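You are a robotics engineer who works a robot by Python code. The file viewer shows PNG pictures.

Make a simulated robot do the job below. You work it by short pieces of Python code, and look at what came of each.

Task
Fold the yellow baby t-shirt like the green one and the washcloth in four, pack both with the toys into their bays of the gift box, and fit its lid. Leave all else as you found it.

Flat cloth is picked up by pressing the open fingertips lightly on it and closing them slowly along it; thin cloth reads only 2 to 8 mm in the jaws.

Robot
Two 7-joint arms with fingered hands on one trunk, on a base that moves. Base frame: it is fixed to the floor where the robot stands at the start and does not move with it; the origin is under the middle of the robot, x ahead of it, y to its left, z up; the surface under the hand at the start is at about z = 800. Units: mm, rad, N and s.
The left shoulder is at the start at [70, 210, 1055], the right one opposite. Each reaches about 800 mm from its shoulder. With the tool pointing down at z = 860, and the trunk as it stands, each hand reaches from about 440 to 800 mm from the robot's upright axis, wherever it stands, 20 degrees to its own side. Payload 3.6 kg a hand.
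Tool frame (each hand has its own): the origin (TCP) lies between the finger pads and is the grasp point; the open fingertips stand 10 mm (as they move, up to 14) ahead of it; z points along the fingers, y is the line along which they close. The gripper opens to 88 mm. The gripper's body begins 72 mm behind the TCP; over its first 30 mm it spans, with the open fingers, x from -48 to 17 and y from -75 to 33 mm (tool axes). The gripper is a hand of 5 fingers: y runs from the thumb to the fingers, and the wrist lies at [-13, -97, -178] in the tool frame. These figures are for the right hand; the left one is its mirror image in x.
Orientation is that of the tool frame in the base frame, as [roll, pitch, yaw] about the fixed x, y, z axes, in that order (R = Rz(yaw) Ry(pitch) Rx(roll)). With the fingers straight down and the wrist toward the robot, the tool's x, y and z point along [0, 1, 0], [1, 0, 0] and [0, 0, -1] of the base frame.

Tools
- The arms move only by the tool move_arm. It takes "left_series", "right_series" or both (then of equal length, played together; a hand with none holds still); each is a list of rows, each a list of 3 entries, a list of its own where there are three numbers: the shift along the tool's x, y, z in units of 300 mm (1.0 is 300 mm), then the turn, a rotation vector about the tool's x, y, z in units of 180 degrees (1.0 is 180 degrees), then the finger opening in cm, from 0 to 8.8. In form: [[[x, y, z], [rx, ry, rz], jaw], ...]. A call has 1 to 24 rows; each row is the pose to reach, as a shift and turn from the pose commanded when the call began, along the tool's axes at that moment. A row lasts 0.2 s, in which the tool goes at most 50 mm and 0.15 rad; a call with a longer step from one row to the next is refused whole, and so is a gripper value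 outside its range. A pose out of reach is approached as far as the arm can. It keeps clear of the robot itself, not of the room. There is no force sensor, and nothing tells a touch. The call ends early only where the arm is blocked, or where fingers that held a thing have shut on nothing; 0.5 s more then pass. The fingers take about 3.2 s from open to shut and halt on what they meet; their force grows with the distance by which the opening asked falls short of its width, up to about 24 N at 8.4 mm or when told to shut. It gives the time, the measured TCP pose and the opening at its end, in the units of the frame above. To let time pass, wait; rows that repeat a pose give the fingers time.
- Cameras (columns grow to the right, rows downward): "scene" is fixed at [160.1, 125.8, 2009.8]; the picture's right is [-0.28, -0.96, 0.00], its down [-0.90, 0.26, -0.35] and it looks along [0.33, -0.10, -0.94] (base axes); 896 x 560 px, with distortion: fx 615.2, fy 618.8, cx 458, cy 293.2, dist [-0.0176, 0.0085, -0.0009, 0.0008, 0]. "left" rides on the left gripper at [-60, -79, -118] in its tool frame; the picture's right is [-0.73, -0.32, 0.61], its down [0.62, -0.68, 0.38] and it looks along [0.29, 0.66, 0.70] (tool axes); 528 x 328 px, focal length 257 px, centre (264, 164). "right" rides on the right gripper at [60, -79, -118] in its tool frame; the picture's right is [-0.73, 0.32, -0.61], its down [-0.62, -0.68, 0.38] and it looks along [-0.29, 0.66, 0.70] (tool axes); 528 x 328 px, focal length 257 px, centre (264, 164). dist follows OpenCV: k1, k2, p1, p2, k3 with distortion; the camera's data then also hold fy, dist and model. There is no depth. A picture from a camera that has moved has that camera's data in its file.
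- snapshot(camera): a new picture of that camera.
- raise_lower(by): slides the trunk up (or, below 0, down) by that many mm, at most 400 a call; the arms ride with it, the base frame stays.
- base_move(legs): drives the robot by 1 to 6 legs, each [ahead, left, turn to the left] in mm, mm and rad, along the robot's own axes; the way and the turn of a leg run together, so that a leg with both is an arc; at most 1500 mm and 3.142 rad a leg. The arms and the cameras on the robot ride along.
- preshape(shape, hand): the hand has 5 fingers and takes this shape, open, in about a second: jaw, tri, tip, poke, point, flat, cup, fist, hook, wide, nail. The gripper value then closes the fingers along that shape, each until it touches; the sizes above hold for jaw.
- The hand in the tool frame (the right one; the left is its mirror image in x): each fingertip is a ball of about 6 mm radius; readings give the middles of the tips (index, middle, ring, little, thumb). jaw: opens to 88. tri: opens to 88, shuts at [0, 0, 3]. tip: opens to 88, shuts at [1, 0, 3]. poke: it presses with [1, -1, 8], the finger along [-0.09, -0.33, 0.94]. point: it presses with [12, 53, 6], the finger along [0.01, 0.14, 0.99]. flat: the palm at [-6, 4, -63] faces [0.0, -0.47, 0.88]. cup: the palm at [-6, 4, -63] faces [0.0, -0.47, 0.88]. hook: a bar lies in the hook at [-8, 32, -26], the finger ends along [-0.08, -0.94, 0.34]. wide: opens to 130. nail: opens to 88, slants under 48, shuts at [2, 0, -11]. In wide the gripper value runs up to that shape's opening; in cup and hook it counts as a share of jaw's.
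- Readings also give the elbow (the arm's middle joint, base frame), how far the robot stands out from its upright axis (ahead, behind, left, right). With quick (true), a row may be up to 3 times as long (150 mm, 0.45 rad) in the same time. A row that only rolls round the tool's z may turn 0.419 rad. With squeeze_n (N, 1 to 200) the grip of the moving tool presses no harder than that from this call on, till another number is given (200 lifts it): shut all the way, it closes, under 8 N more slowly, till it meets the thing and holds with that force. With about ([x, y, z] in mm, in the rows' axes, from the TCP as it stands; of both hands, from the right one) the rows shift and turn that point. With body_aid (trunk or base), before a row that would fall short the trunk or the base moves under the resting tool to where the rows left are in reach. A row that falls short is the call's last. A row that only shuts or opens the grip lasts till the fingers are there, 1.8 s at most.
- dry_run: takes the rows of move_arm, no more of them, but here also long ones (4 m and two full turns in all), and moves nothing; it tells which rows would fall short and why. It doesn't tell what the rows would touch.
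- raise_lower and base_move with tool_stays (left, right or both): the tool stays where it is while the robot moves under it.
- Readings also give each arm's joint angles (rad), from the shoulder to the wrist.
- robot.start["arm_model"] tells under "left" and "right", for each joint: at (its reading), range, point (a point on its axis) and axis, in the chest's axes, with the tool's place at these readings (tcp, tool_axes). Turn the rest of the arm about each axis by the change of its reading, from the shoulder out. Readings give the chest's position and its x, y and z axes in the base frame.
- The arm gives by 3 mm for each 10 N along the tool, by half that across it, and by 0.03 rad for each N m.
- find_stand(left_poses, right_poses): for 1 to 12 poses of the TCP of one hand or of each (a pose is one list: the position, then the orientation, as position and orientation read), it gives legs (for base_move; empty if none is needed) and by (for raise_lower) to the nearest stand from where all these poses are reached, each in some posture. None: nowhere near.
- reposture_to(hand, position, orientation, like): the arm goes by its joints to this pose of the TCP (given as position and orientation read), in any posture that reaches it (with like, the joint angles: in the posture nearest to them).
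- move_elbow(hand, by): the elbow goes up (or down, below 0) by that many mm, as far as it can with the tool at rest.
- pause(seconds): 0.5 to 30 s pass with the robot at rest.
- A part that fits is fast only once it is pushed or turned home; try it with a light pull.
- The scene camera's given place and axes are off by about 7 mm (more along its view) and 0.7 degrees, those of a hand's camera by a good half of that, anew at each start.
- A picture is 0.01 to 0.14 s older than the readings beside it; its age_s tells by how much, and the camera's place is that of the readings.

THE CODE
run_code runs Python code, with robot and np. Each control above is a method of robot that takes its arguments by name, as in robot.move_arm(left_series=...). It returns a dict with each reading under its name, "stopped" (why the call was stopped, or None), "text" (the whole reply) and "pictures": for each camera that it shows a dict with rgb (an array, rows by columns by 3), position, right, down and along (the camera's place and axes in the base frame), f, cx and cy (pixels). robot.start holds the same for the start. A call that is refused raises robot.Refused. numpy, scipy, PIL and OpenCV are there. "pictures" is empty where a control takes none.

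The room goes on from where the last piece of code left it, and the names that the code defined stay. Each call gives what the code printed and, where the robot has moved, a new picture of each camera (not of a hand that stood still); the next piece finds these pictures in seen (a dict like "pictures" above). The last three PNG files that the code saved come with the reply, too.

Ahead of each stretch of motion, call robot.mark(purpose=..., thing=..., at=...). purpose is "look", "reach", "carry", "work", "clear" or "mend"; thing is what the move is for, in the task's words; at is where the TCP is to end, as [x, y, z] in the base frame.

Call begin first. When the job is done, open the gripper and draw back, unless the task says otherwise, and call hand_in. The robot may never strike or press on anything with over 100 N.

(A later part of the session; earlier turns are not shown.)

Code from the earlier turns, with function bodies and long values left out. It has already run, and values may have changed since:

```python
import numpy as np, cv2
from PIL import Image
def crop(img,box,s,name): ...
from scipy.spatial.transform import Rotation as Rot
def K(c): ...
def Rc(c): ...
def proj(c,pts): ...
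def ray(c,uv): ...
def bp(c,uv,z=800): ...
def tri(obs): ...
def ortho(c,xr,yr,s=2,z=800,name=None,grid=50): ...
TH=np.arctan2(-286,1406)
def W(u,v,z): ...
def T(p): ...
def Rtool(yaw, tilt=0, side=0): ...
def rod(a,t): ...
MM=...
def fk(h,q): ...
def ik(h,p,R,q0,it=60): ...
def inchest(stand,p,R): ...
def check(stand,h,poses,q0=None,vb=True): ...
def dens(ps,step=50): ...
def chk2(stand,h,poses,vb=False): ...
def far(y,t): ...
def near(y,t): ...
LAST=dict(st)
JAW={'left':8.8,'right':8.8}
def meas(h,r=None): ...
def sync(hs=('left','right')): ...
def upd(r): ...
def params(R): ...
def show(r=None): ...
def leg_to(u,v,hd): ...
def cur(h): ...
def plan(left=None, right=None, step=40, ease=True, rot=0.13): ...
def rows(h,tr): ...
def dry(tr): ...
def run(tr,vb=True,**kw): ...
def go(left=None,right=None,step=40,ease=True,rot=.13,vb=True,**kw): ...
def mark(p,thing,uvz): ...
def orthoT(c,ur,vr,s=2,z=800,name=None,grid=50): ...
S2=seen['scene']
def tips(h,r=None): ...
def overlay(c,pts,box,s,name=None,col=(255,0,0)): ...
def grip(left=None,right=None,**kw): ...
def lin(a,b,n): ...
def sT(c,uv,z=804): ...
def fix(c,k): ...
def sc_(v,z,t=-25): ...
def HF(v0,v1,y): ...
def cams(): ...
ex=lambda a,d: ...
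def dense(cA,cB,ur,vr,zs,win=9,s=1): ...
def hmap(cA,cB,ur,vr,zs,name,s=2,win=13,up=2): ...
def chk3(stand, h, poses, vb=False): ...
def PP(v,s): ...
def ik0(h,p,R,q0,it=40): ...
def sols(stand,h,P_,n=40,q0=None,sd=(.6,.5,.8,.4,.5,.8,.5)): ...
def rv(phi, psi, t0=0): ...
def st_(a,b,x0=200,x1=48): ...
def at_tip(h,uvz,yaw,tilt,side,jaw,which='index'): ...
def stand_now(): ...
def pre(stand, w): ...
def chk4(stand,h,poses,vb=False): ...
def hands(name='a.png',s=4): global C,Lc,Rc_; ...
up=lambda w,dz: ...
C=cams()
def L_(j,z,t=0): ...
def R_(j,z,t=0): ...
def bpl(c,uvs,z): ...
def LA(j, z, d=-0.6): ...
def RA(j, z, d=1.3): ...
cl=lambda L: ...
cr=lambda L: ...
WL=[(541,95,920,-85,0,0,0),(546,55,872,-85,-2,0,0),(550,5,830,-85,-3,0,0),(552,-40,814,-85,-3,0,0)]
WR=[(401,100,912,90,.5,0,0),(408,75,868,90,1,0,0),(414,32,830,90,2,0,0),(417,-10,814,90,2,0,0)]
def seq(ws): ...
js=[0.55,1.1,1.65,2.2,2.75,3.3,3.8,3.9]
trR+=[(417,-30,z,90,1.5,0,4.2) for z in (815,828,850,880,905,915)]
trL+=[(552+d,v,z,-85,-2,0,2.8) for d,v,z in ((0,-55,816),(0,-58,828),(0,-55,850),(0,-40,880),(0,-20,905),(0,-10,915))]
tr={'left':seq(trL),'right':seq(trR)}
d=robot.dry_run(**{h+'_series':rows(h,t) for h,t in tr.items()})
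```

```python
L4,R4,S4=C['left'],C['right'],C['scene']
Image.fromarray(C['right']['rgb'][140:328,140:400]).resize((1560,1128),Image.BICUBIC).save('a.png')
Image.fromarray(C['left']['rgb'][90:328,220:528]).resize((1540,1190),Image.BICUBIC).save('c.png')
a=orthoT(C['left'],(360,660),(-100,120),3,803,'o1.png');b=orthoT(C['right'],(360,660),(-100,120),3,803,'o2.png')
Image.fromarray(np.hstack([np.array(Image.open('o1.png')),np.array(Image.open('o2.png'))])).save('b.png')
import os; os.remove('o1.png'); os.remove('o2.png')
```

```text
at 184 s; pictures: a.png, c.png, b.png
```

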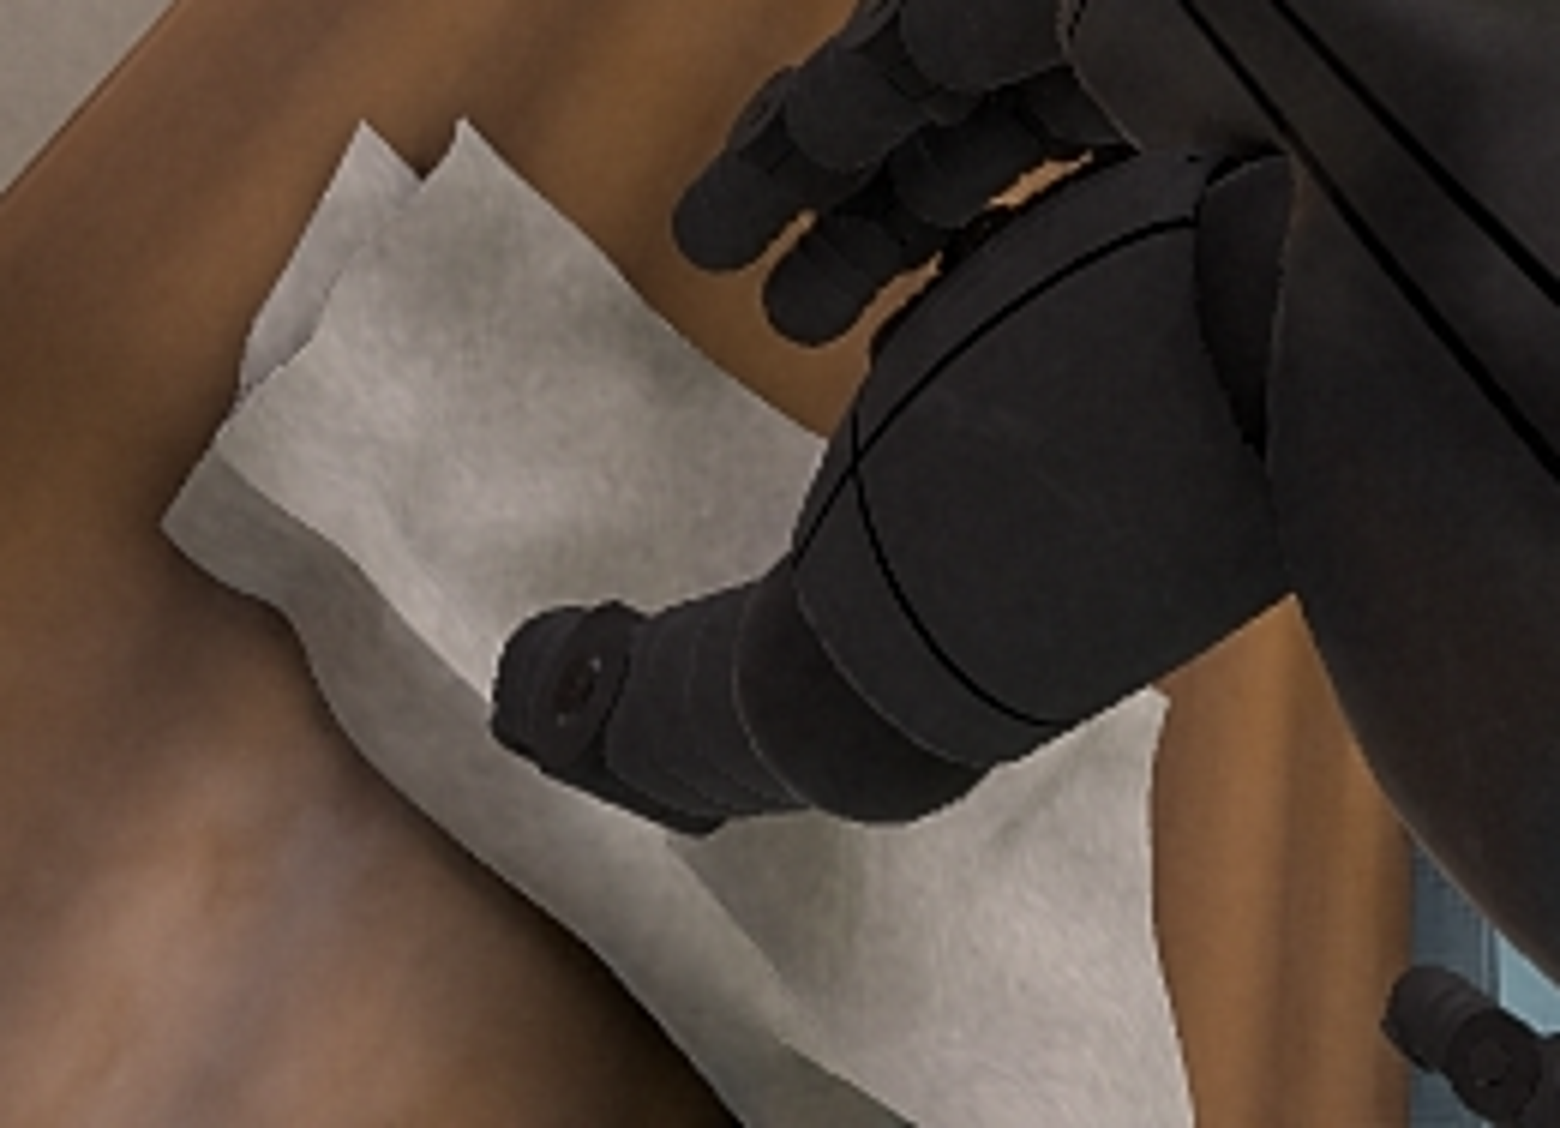

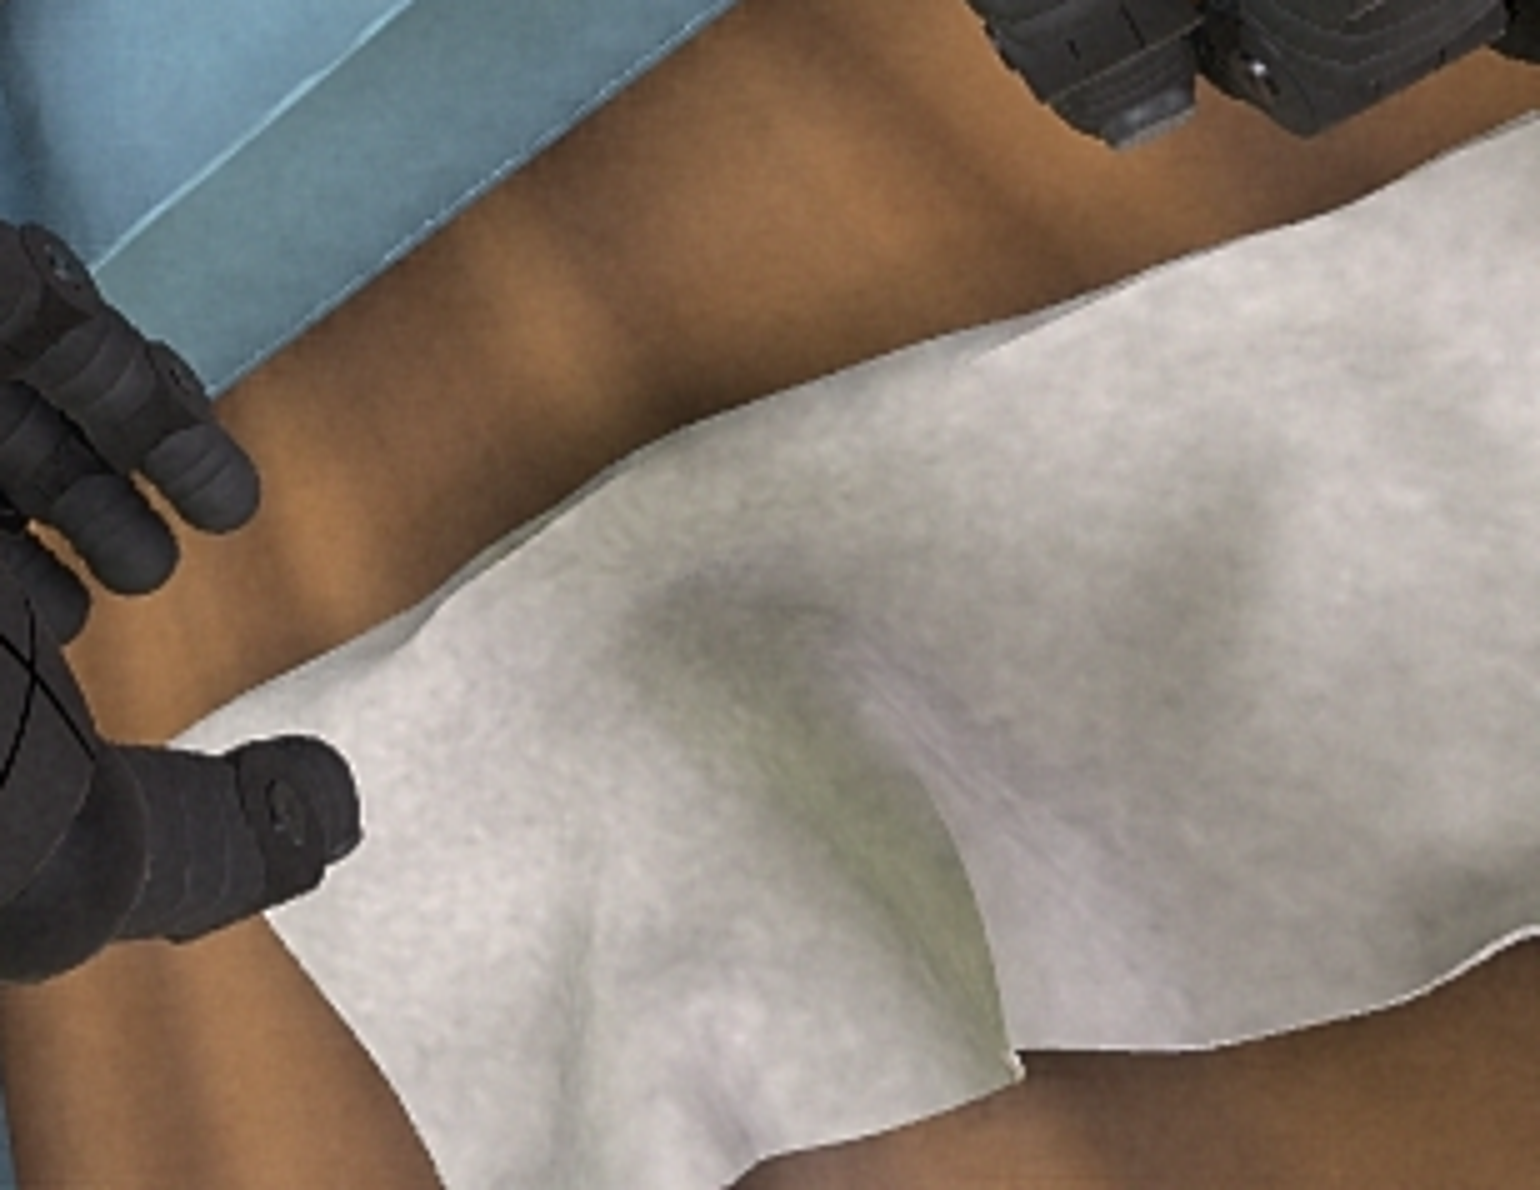

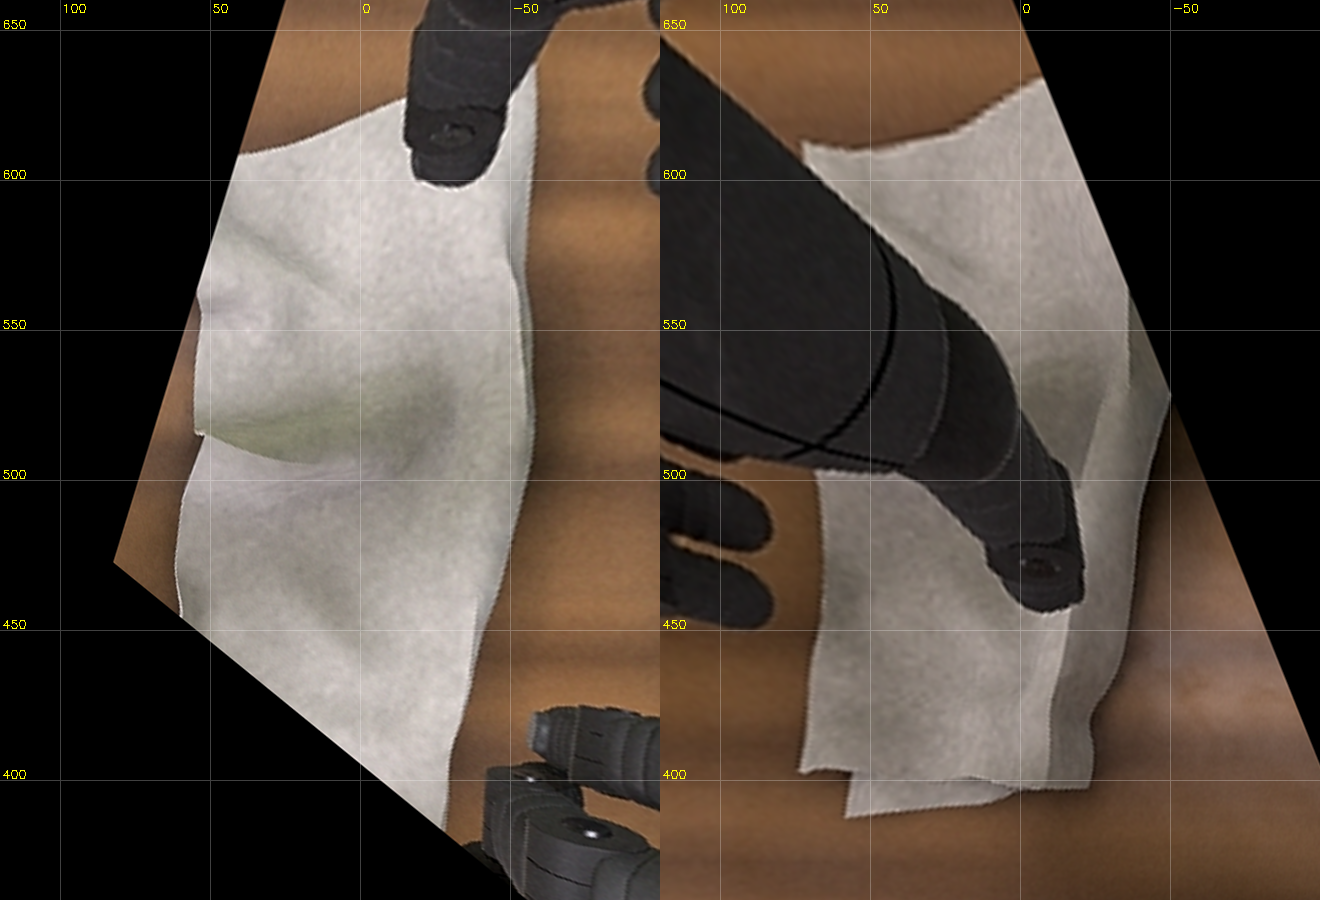

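```python
print(MM['right']['rg'].round(2).tolist(), MM['right']['at'].round(2))
print(LAST['trunk travel left (down, up)'],LAST['stands out'])
s=stand_now();print(s)
P0=(505,-5,915,-3,0.5,0)
qn=np.array([1.2,-.3,-1.3,1.5,.5,-.6,1.0])
ss=sols(s,'right',P0,n=60,q0=qn)
for m,q,e in ss[:12]: print(round(m,2),q.round(2),e.round())
orthoT(S2,(330,660),(-590,-110),3,857,'a.png',grid=20)
orthoT(S2,(330,660),(-590,-110),3,803,'b.png',grid=20)
```

```text
[[-1.15, 2.97], [-0.4, 2.57], [-2.57, 2.57], [0.03, 2.51], [-2.86, 2.86], [-1.41, 1.41], [-3.0, 3.0]] [ 2.18  0.65 -1.97  1.9  -1.75  1.18 -1.86]
[-753.0, 187.0] [570.0, 270.0, 420.0, 330.0]
[  35.56163643    4.27434371   -5.92002745 1217.4       ]
0.32 [ 1.8   0.07 -2.23  1.87  0.88 -1.1   2.07] [ 371. -209.   54.]
0.27 [ 1.87  0.01 -2.3   1.87  0.91 -1.02  2.14] [ 366. -194.   73.]
0.25 [ 1.73  0.12 -2.15  1.87  0.85 -1.17  2.  ] [ 373. -224.   34.]
0.23 [ 1.71  0.13 -2.13  1.87  0.84 -1.19  1.99] [ 374. -227.   28.]
0.16 [ 1.63  0.18 -2.04  1.87  0.8  -1.26  1.92] [ 374. -240.    6.]
0.15 [ 1.62  0.18 -2.04  1.87  0.79 -1.26  1.91] [ 374. -241.    3.]
0.14 [ 1.61  0.19 -2.02  1.87  0.79 -1.27  1.9 ] [ 374. -243.    0.]
0.13 [ 1.59  0.2  -2.    1.87  0.77 -1.29  1.88] [ 373. -245.   -5.]
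0.09 [ 1.54  0.22 -1.95  1.87  0.74 -1.33  1.84] [ 372. -252.  -20.]
0.08 [ 1.53  0.22 -1.94  1.87  0.74 -1.33  1.83] [ 372. -252.  -22.]
0.08 [ 1.53  0.22 -1.94  1.87  0.74 -1.34  1.83] [ 372. -253.  -23.]
0.07 [ 1.52  0.23 -1.93  1.87  0.73 -1.34  1.82] [ 371. -253.  -25.]
at 184 s; pictures: a.png, b.png
```

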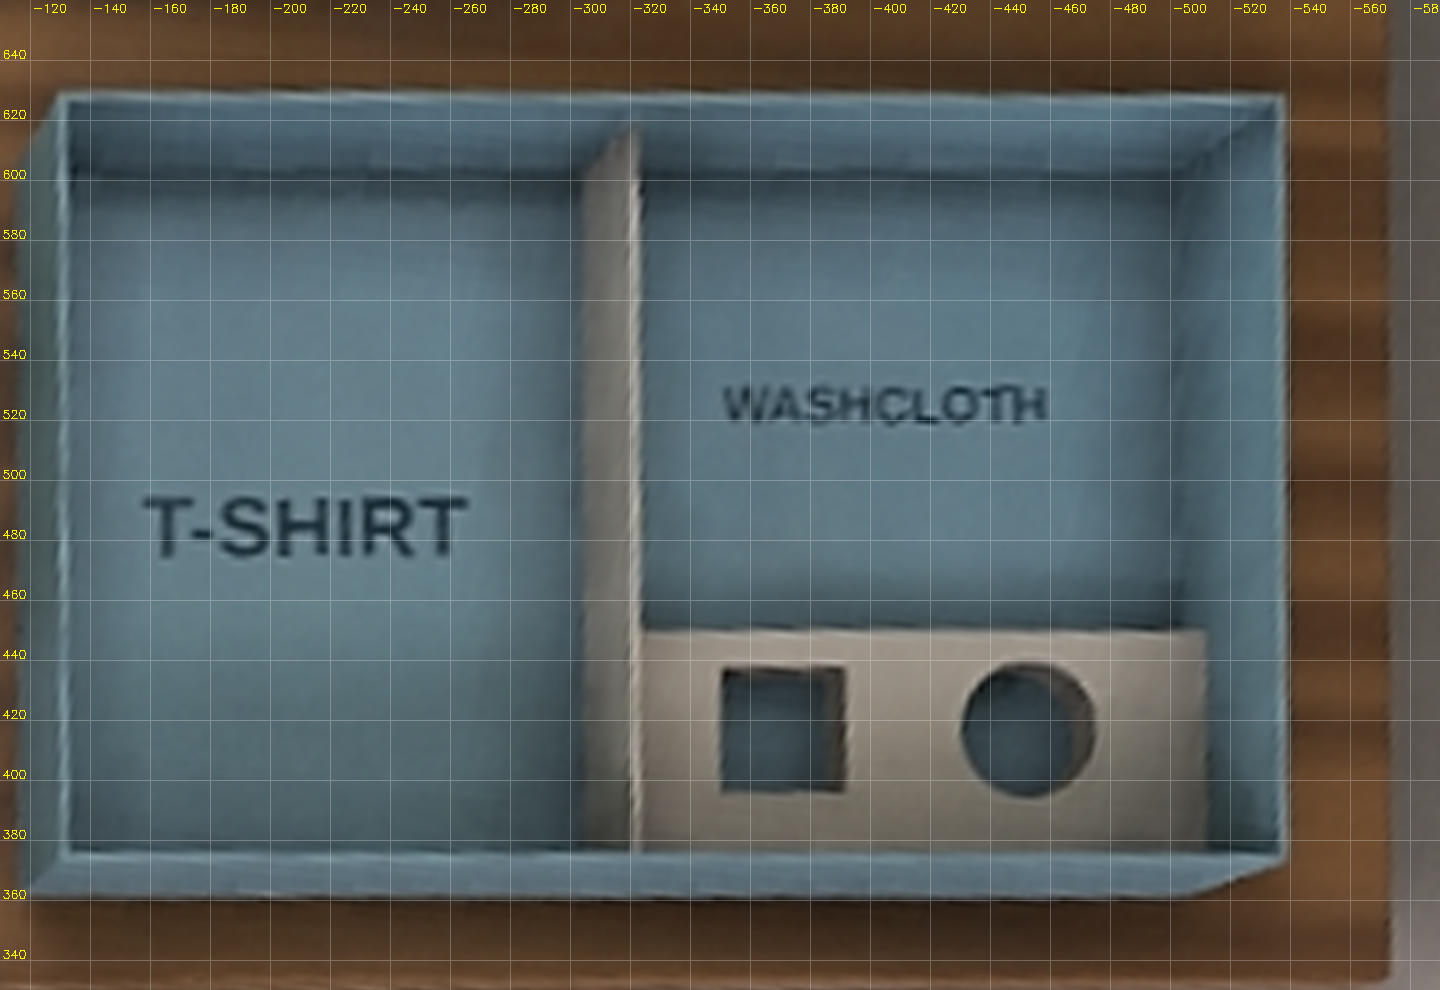

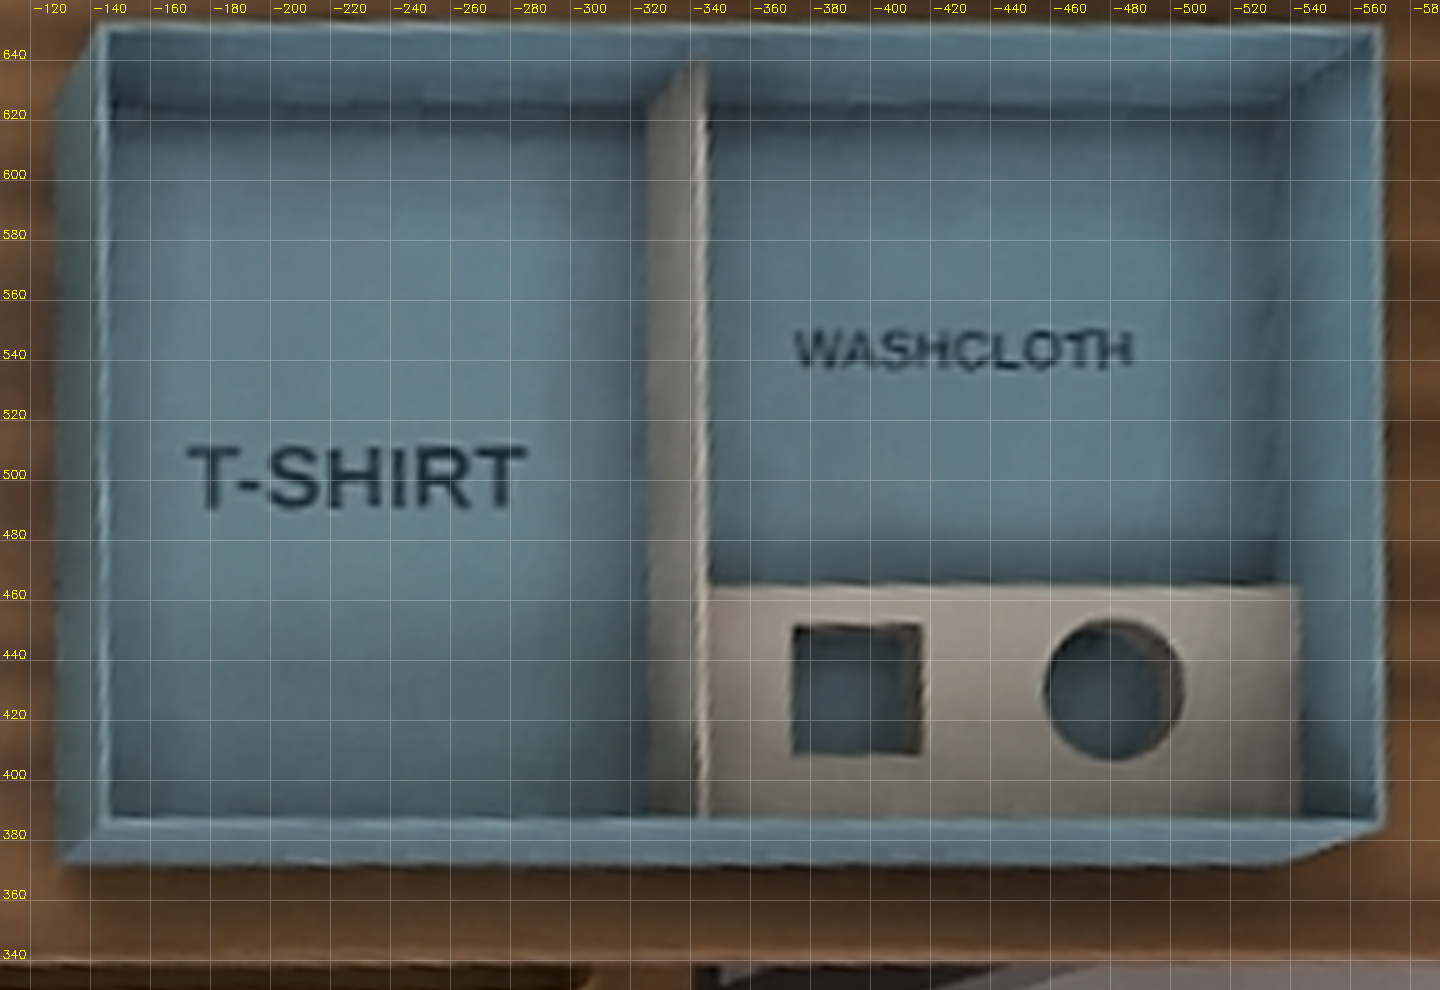

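```python
def toworld(stand,p):
    u,v,hd,zc=stand; Rb=Rot.from_euler('z',np.radians(hd)+TH).as_matrix()
    return T(Rb@p+W(u,v,zc))
q0=np.array(LAST['right_joint angles'])
def jpath(q0,q1,h='right'):
    for t in np.linspace(0,1,13):
        q=q0+(q1-q0)*t;p,R,ps,As=fk(h,q)
        print(round(t,2),'tcp',toworld(s,p).round(),'cam',toworld(s,p+R@np.array([60,-79,-118.])).round(),'tip',toworld(s,p+R@np.array([-9,45,9.])).round(),'wr',toworld(s,ps[5]).round())
P0=(500,-15,925,5,8,0)
ss=sols(s,'right',P0,n=60,q0=qn); print(ss[0])
jpath(q0,ss[0][1])
def chkq(stand,h,q,poses,vb=True):
    q=np.array(q);worst=9
    for P_ in dens([p[:6] for p in poses],60):
        p,R=inchest(stand,W(*P_[:3]),Rtool(*P_[3:6])); q,e,mg,ps=ik(h,p,R,q,30)
        mg=mg.copy(); mg[3]=min(q[3]-0.45,2.513-q[3]); sc=mg.min() if e<4 else -e/100; worst=min(worst,sc)
        if vb: print(np.round(P_),'err %.0f'%e,q.round(2),'elb',toworld(stand,ps[3]).round())
    return round(worst,2),q
chkq(s,'right',ss[0][1],[P0,(515,-3,808,-3,.5,0),(515,-3,1000,-3,5,0),(590,-435,1000,0,5,0),(600,-435,930,0,10,0),(480,-435,820,0,30,0)])
```

```text
(0.240832886967715, array([ 1.87640434,  0.08327285, -2.32479711,  2.00720105,  0.64476814,
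       -1.07269605,  2.19715096]), array([ 366.22819802, -215.36577938,   74.4506537 ]))
0.0 tcp [413. -33. 917.] cam [ 353. -116. 1032.] tip [422.  12. 909.] wr [ 426. -135. 1092.]
0.08 tcp [384.  -1. 937.] cam [ 348.  -72. 1069.] tip [407.  38. 925.] wr [ 423. -126. 1091.]
0.17 tcp [372.  36. 967.] cam [ 371.  -37. 1103.] tip [401.  66. 946.] wr [ 420. -118. 1090.]
0.25 tcp [ 381.   70. 1002.] cam [ 413.  -20. 1123.] tip [406.  91. 968.] wr [ 417. -110. 1090.]
0.33 tcp [ 408.   93. 1031.] cam [ 457.  -22. 1121.] tip [421. 111. 990.] wr [ 413. -101. 1089.]
0.42 tcp [ 446.  103. 1049.] cam [ 487.  -37. 1098.] tip [ 444.  125. 1008.] wr [ 410.  -93. 1089.]
0.5 tcp [ 485.   98. 1052.] cam [ 494.  -55. 1063.] tip [ 473.  129. 1019.] wr [ 406.  -85. 1088.]
0.58 tcp [ 518.   84. 1041.] cam [ 476.  -64. 1028.] tip [ 504.  124. 1022.] wr [ 402.  -77. 1088.]
0.67 tcp [ 537.   63. 1020.] cam [ 444.  -59. 1004.] tip [ 533.  109. 1015.] wr [ 398.  -69. 1087.]
0.75 tcp [543.  41. 994.] cam [411. -38. 996.] tip [ 555.   85. 1000.] wr [ 394.  -61. 1087.]
0.83 tcp [537.  20. 968.] cam [ 389.   -9. 1002.] tip [567.  54. 977.] wr [ 390.  -53. 1087.]
0.92 tcp [521.   2. 944.] cam [ 386.   19. 1017.] tip [565.  18. 950.] wr [ 385.  -46. 1087.]
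1.0 tcp [500. -15. 925.] cam [ 400.   36. 1031.] tip [546. -20. 922.] wr [ 381.  -38. 1088.]
[500. -15. 925.   5.   8.   0.] err 0 [ 1.56  0.3  -2.    2.01  0.54 -1.3   1.85] elb [ 374. -307. 1203.]
[508.  -9. 866.   1.   4.   0.] err 0 [ 1.35  0.26 -1.93  1.83  0.49 -1.3   1.78] elb [ 367. -295. 1141.]
[515.  -3. 808.  -3.   0.   0.] err 0 [ 1.14  0.21 -1.82  1.62  0.43 -1.28  1.68] elb [ 350. -278. 1083.]
[515.  -3. 856.  -3.   2.   0.] err 0 [ 1.33  0.21 -1.92  1.74  0.56 -1.31  1.79] elb [ 370. -280. 1136.]
[515.  -3. 904.  -3.   3.   0.] err 0 [ 1.55  0.19 -2.01  1.83  0.7  -1.29  1.89] elb [ 382. -274. 1200.]
[515.  -3. 952.  -3.   4.   0.] err 0 [ 1.73  0.17 -2.05  1.9   0.83 -1.26  1.94] elb [ 381. -270. 1255.]
[ 515.   -3. 1000.   -3.    5.    0.] err 0 [ 1.9   0.16 -2.05  1.95  0.96 -1.23  1.95] elb [ 371. -268. 1304.]
[ 524.  -57. 1000.   -3.    5.    0.] err 0 [ 1.85  0.37 -2.03  2.03  0.87 -1.23  1.83] elb [ 358. -327. 1287.]
[ 534. -111. 1000.   -2.    5.    0.] err 0 [ 1.76  0.57 -1.95  2.07  0.81 -1.22  1.66] elb [ 334. -383. 1259.]
[ 543. -165. 1000.   -2.    5.    0.] err 0 [ 1.66  0.76 -1.84  2.07  0.78 -1.19  1.46] elb [ 300. -428. 1231.]
[ 552. -219. 1000.   -2.    5.    0.] err 0 [ 1.55  0.92 -1.71  2.04  0.79 -1.13  1.26] elb [ 265. -459. 1209.]
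[ 562. -273. 1000.   -1.    5.    0.] err 0 [ 1.45  1.04 -1.59  1.97  0.85 -1.05  1.05] elb [ 234. -479. 1196.]
[ 571. -327. 1000.   -1.    5.    0.] err 0 [ 1.37  1.12 -1.48  1.87  0.94 -0.97  0.84] elb [ 210. -491. 1188.]
[ 581. -381. 1000.   -0.    5.    0.] err 0 [ 1.3   1.17 -1.38  1.74  1.06 -0.89  0.62] elb [ 195. -497. 1184.]
[ 590. -435. 1000.    0.    5.    0.] err 0 [ 1.25  1.18 -1.31  1.57  1.21 -0.84  0.37] elb [ 190. -498. 1180.]
[ 595. -435.  965.    0.    8.    0.] err 0 [ 1.12  1.16 -1.25  1.55  1.12 -0.73  0.4 ] elb [ 189. -495. 1162.]
[ 600. -435.  930.    0.   10.    0.] err 0 [ 0.99  1.13 -1.19  1.51  1.03 -0.63  0.43] elb [ 189. -491. 1142.]
[ 560. -435.  893.    0.   17.    0.] err 0 [ 0.73  1.23 -1.1   1.65  0.66 -0.42  0.76] elb [ 145. -501. 1132.]
[ 520. -435.  857.    0.   23.    0.] err 0 [ 0.25  1.24 -0.75  1.72  0.04 -0.29  1.23] elb [ 101. -499. 1107.]
[ 480. -435.  820.    0.   30.    0.] err 0 [-0.24  1.01 -0.25  1.7  -0.42 -0.15  1.39] elb [  42. -466. 1047.]
at 184 s; pictures: none, as the robot has not moved
```

```python
wl=[(520,90,950,-65,5,0,3),(420,330,965,-15,18,0,3.4)]
tr=plan(wl,None,step=45); d=robot.dry_run(left_series=rows('left',tr['left'])); print(d['text'][:80])
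if d['text'].startswith('every'):
    mark('clear','washcloth',wl[-1]); run(tr)
    S5=cams()['scene']
    s=stand_now()
    P0=(505,-8,905,-2,4,0)
    ss=sols(s,'right',P0,n=60,q0=qn); print(ss[0])
    mark('reach','washcloth',P0)
    r=upd(robot.reposture_to(hand='right',position=W(*P0[:3]).tolist(),orientation=Rot.from_matrix(Rtool(*P0[3:])).as_euler('xyz').tolist(),like=ss[0][1].tolist()))
    print(r['text'][:200]); sync(); show()
    hands('h0.png')
    orthoT(S5,(320,680),(-120,220),3,803,'s0.png')
    orthoT(C['right'],(360,660),(-100,120),3,803,'o2.png')
```

```text
every row is in reach
left fingertips at the last pose, as now bent (base frame)
left uvz [419.  330.1 964.7] ang [-15.2  18.1  -0.1] open 34.9 dev [-1.   0.1 -0.3] q [ 1.56  2.07 -2.07  2.46  0.49 -0.39  0.81] elb [  32.  503. 1206.]
right uvz [416.1 -30.3 914.5] ang [90.2  1.5  0. ] open 42.2 dev [-0.9 -0.3 -0.5] q [ 2.    0.24 -2.56  1.98 -2.8  -0.15 -1.95] elb [ 356. -296. 1323.]
t 187.4 stop None base [36.  4.] -5.9 chest z 1218.0
(0.28164052732436184, array([ 1.77015265,  0.06799444, -2.25333012,  1.89279532,  0.76405319,
       -1.13207947,  2.13739558]), array([ 372.22878212, -209.28558502,   43.88203133]))
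time_s: 191.5
left_position: [476.5, 239.9, 965.2]
left_orientation: [2.826, 0.002, 1.102]
left_opening: 34.9
left_shape: jaw
left_fingertips: [[-4.6, 22.0, 3.4], [8.7, 23.5, 2.9], [22.7, 23.0, 0.6], 
left uvz [419.1 330.1 965.2] ang [-15.3  18.1  -0.1] open 34.9 dev [0. 0. 0.] q [ 1.55  2.07 -2.05  2.46  0.5  -0.39  0.8 ] elb [  32.  504. 1205.]
right uvz [504.2  -7.6 904.4] ang [-1.9  3.8  0. ] open 42.1 dev [0. 0. 0.] q [ 1.73  0.12 -2.2   1.91  0.74 -1.18  2.08] elb [ 383. -255. 1248.]
t 191.5 stop None base [36.  4.] -5.9 chest z 1216.2
at 192 s; pictures: scene, right, left, h0.png, s0.png, o2.png
```

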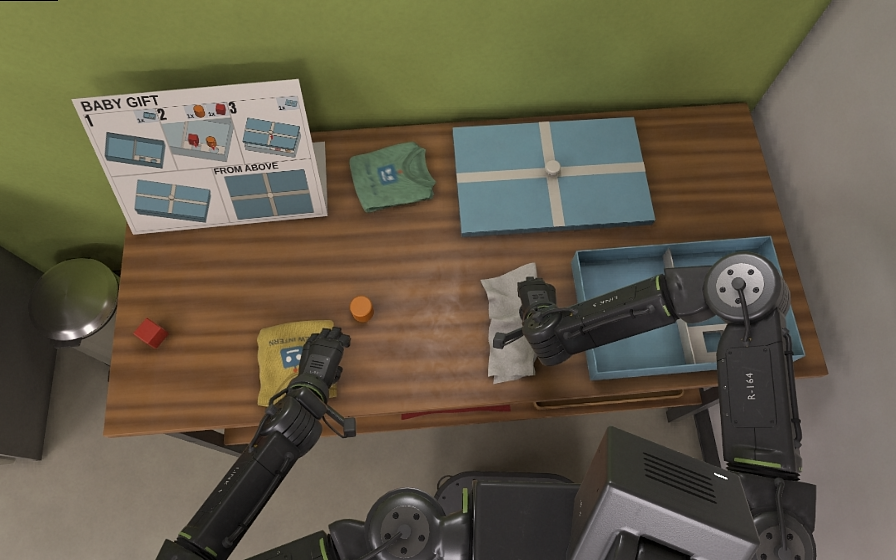

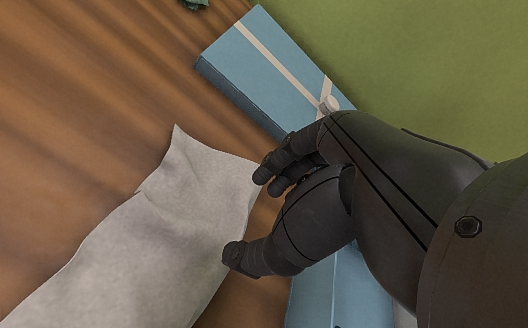

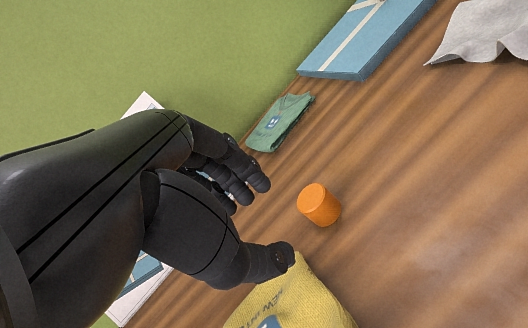

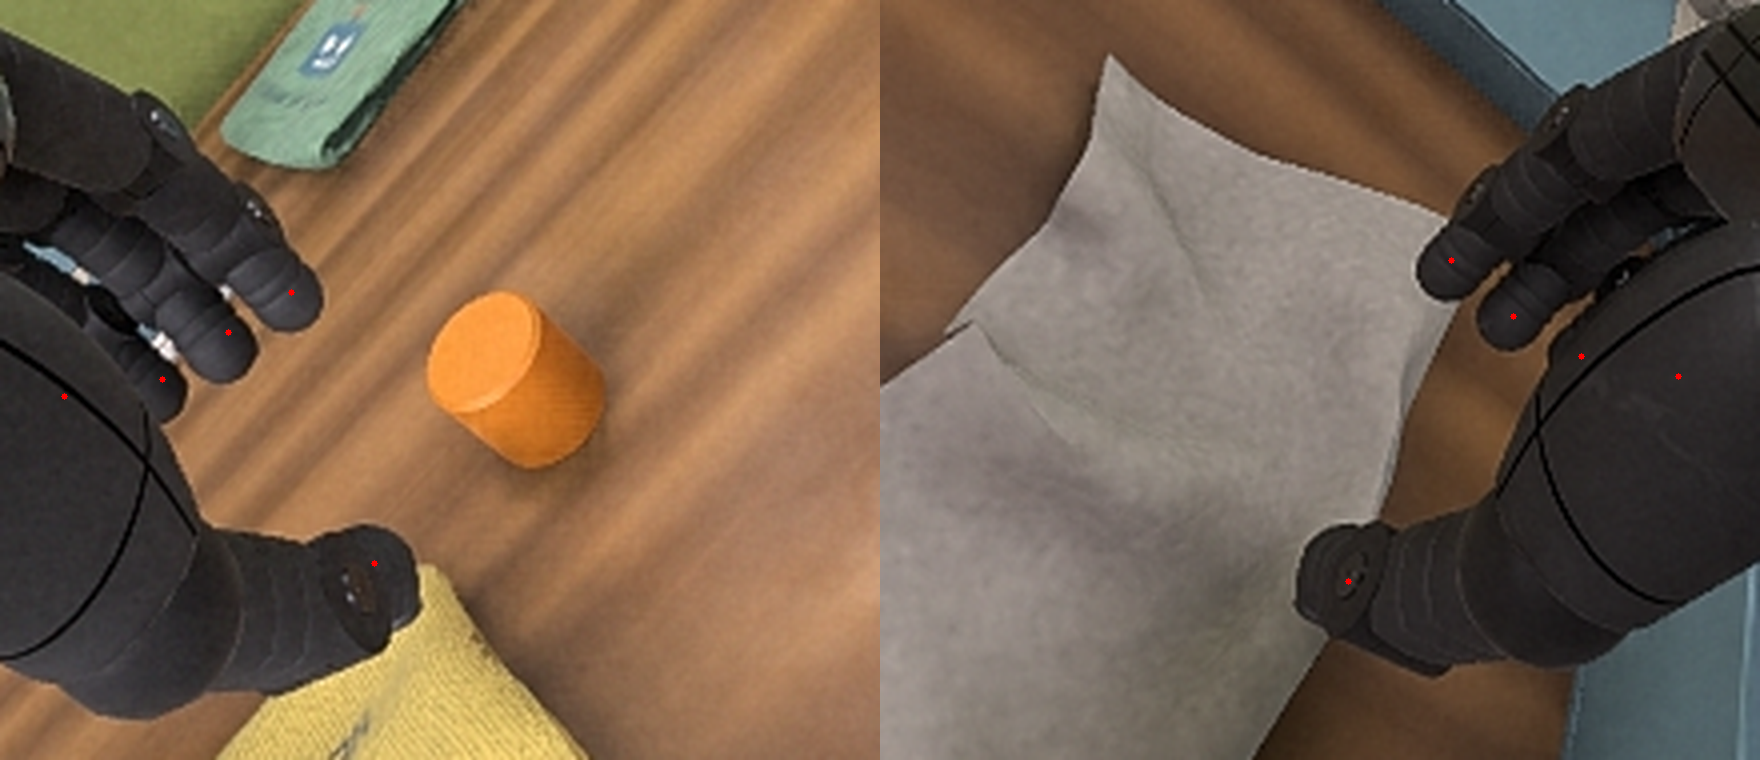

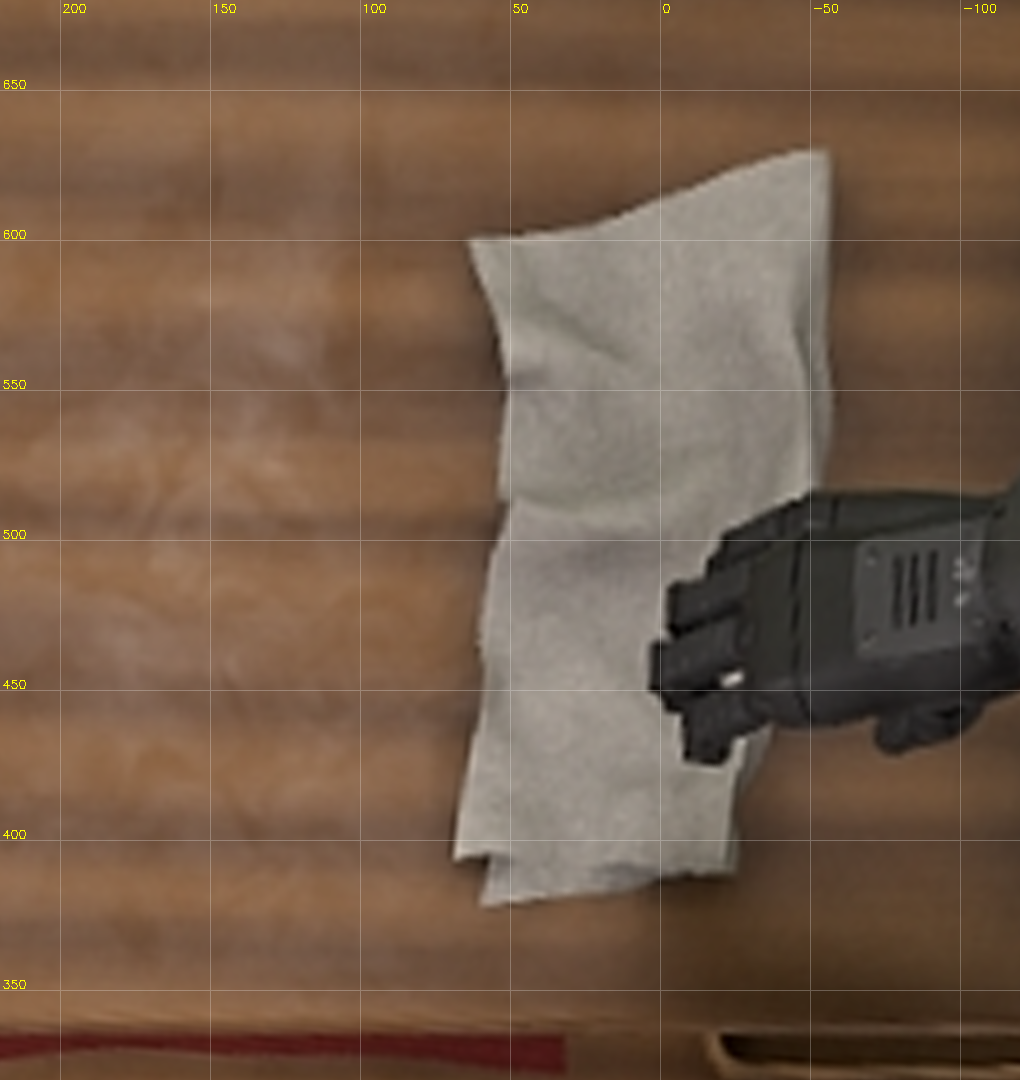

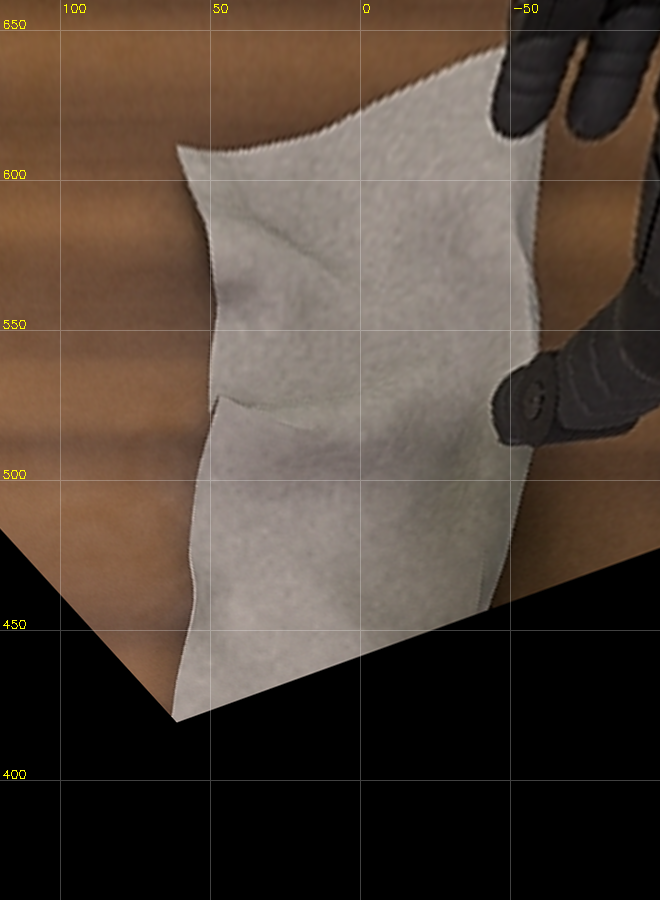

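```python
L5,R5=C['left'],C['right']
Image.fromarray(C['left']['rgb'][0:90,408:528]).resize((1440,1080),Image.BICUBIC).save('a.png')
```

```text
at 192 s; pictures: a.png
```

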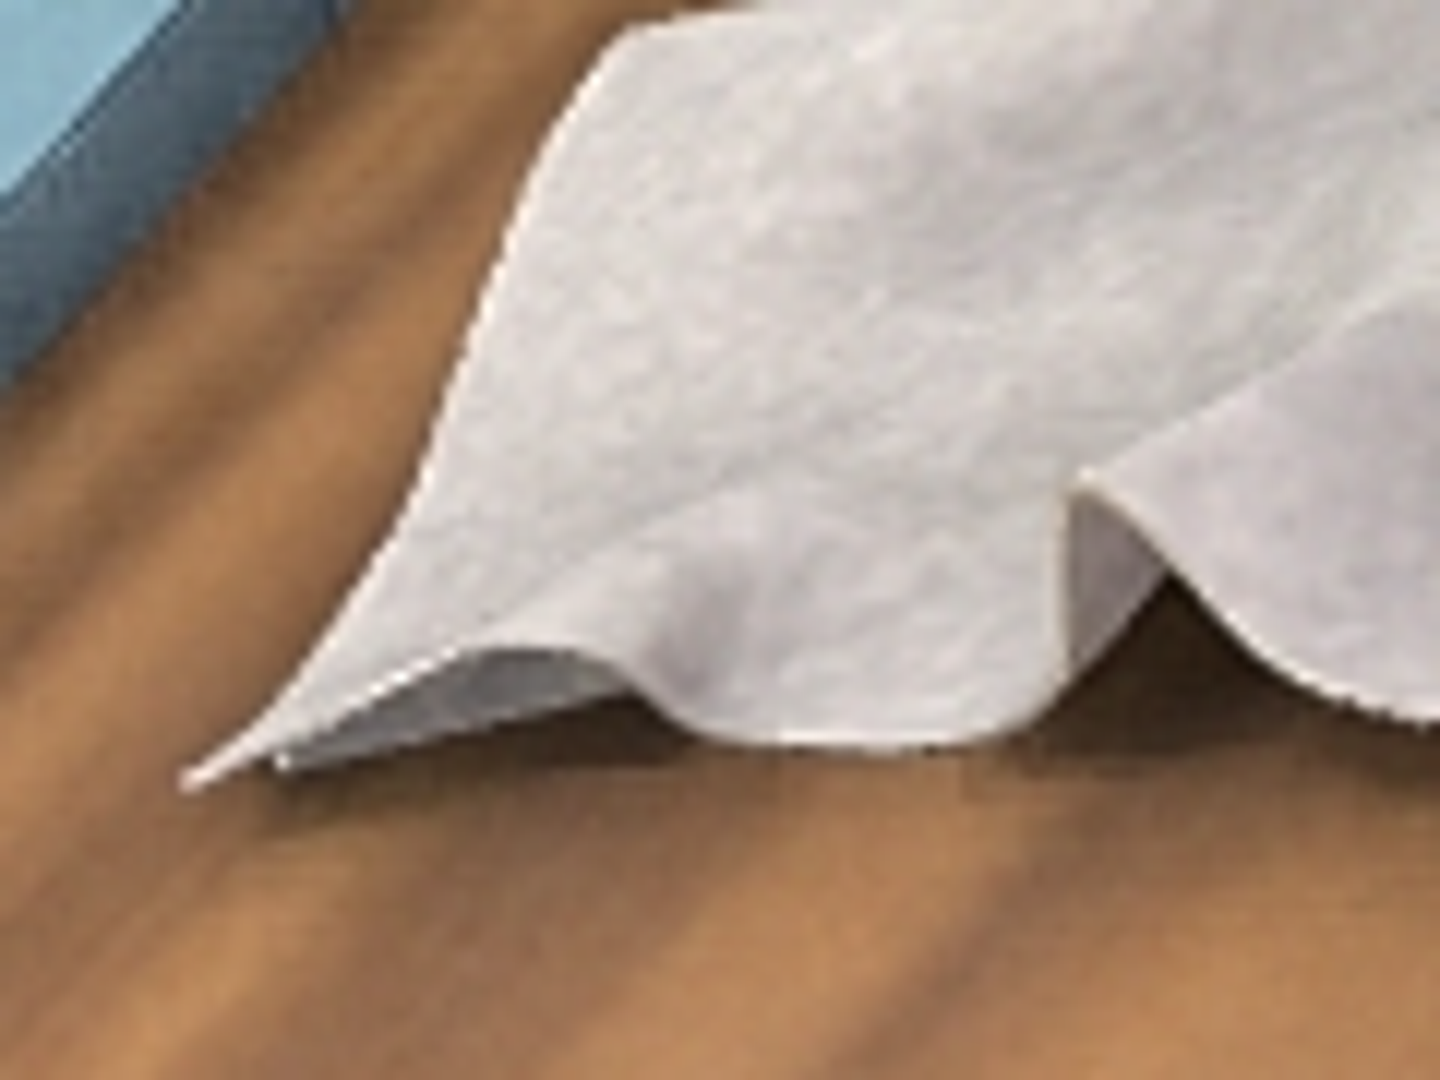

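```python
JAW['right']=4.2
w=[(512,-1,850,-1,1,0,5.6),(513,0,822,-1,.7,0,6.0),(513,0,807.5,-1,.7,0,6.0)]
mark('reach','washcloth',w[-1])
go(None,w,step=22)
hands('h0.png')
```

```text
left uvz [418.7 330.2 965.3] ang [-15.3  18.1  -0.1] open 34.9 dev [-0.4  0.1  0.1] q [ 1.55  2.07 -2.05  2.46  0.5  -0.39  0.81] elb [  33.  504. 1206.]
right uvz [ 5.137e+02 -4.000e-01  8.110e+02] ang [-1.   1.  -0.2] open 60.6 dev [ 0.7 -0.4  3.5] q [ 1.34  0.16 -2.07  1.65  0.54 -1.17  1.87] elb [ 372. -262. 1134.]
t 193.3 stop None base [36.  4.] -5.9 chest z 1216.5
at 193 s; pictures: scene, right, h0.png
```

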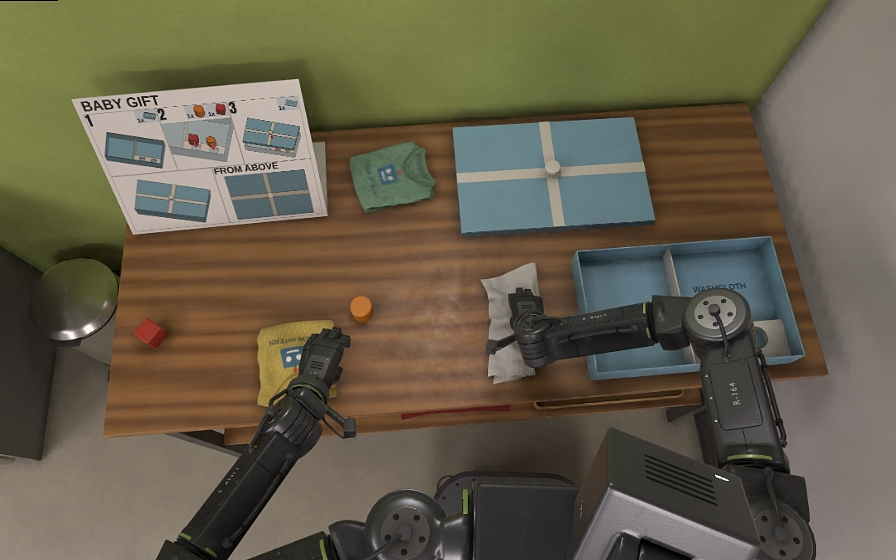

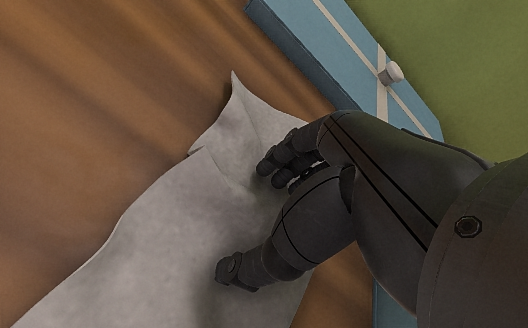

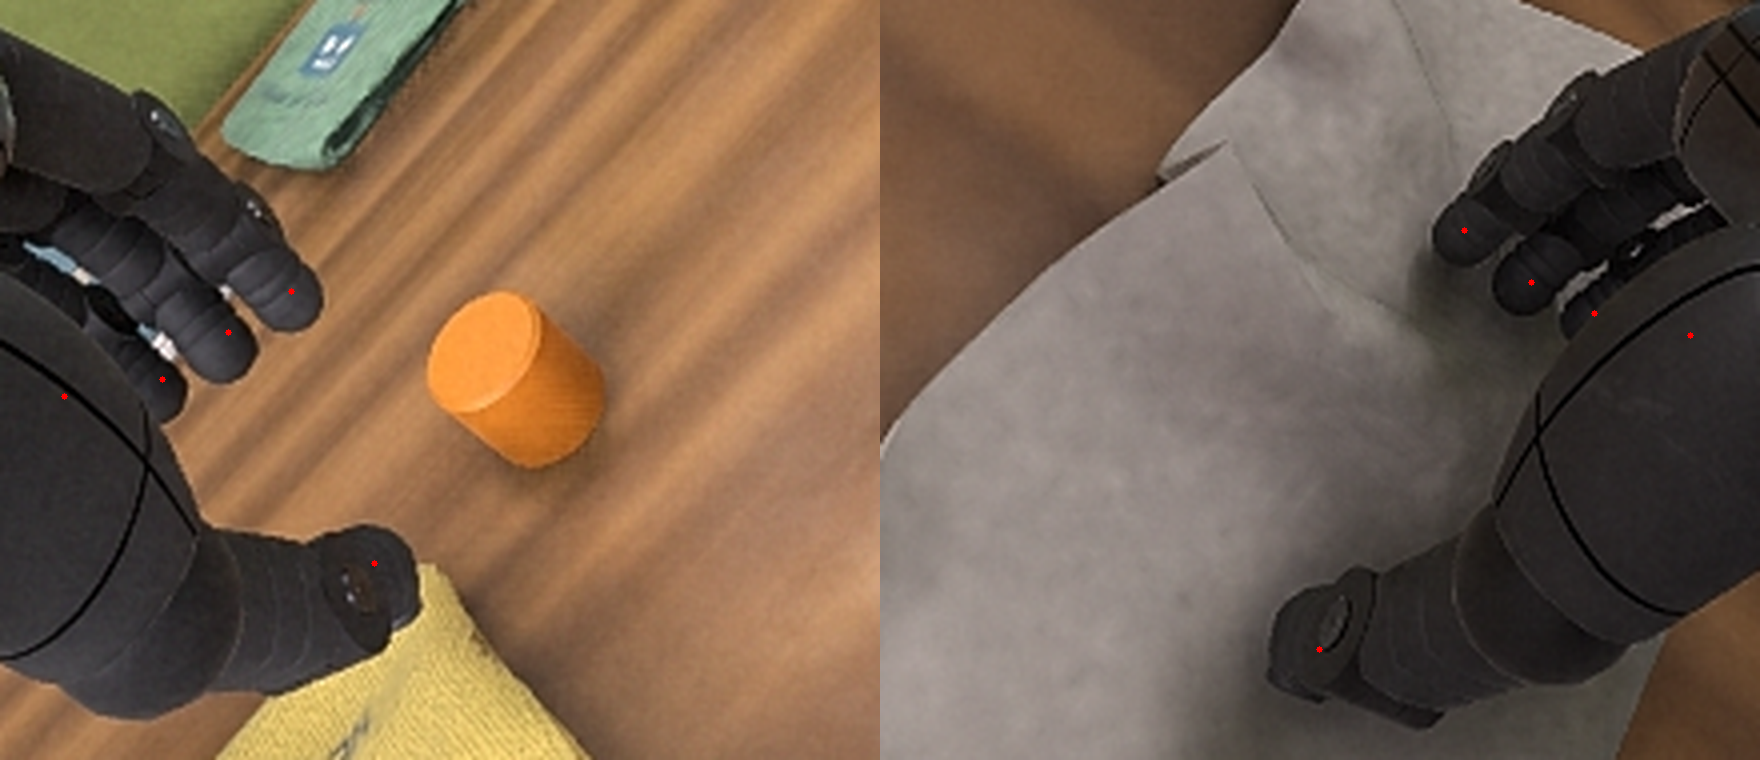

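```python
mark('work','washcloth',cur('right'))
grip(None,[0,0],squeeze_n=12)
hands('h0.png')
Image.fromarray(C['left']['rgb'][0:90,408:528]).resize((960,720),Image.BICUBIC).save('a.png')
orthoT(C['scene'],(320,680),(-120,220),3,803,'s0.png')
```

```text
left uvz [418.5 329.8 965.5] ang [-15.3  18.1  -0.1] open 34.9 dev [-0.6 -0.2  0.3] q [ 1.55  2.07 -2.05  2.46  0.5  -0.4   0.81] elb [  33.  504. 1205.]
right uvz [ 5.133e+02 -8.000e-01  8.112e+02] ang [-1.   1.  -0.2] open 0.0 dev [ 0.3 -0.8  3.7] q [ 1.34  0.16 -2.07  1.65  0.54 -1.17  1.87] elb [ 372. -263. 1134.]
t 196.9 stop None base [36.  4.] -5.9 chest z 1216.4
at 197 s; pictures: scene, right, h0.png, a.png, s0.png
```

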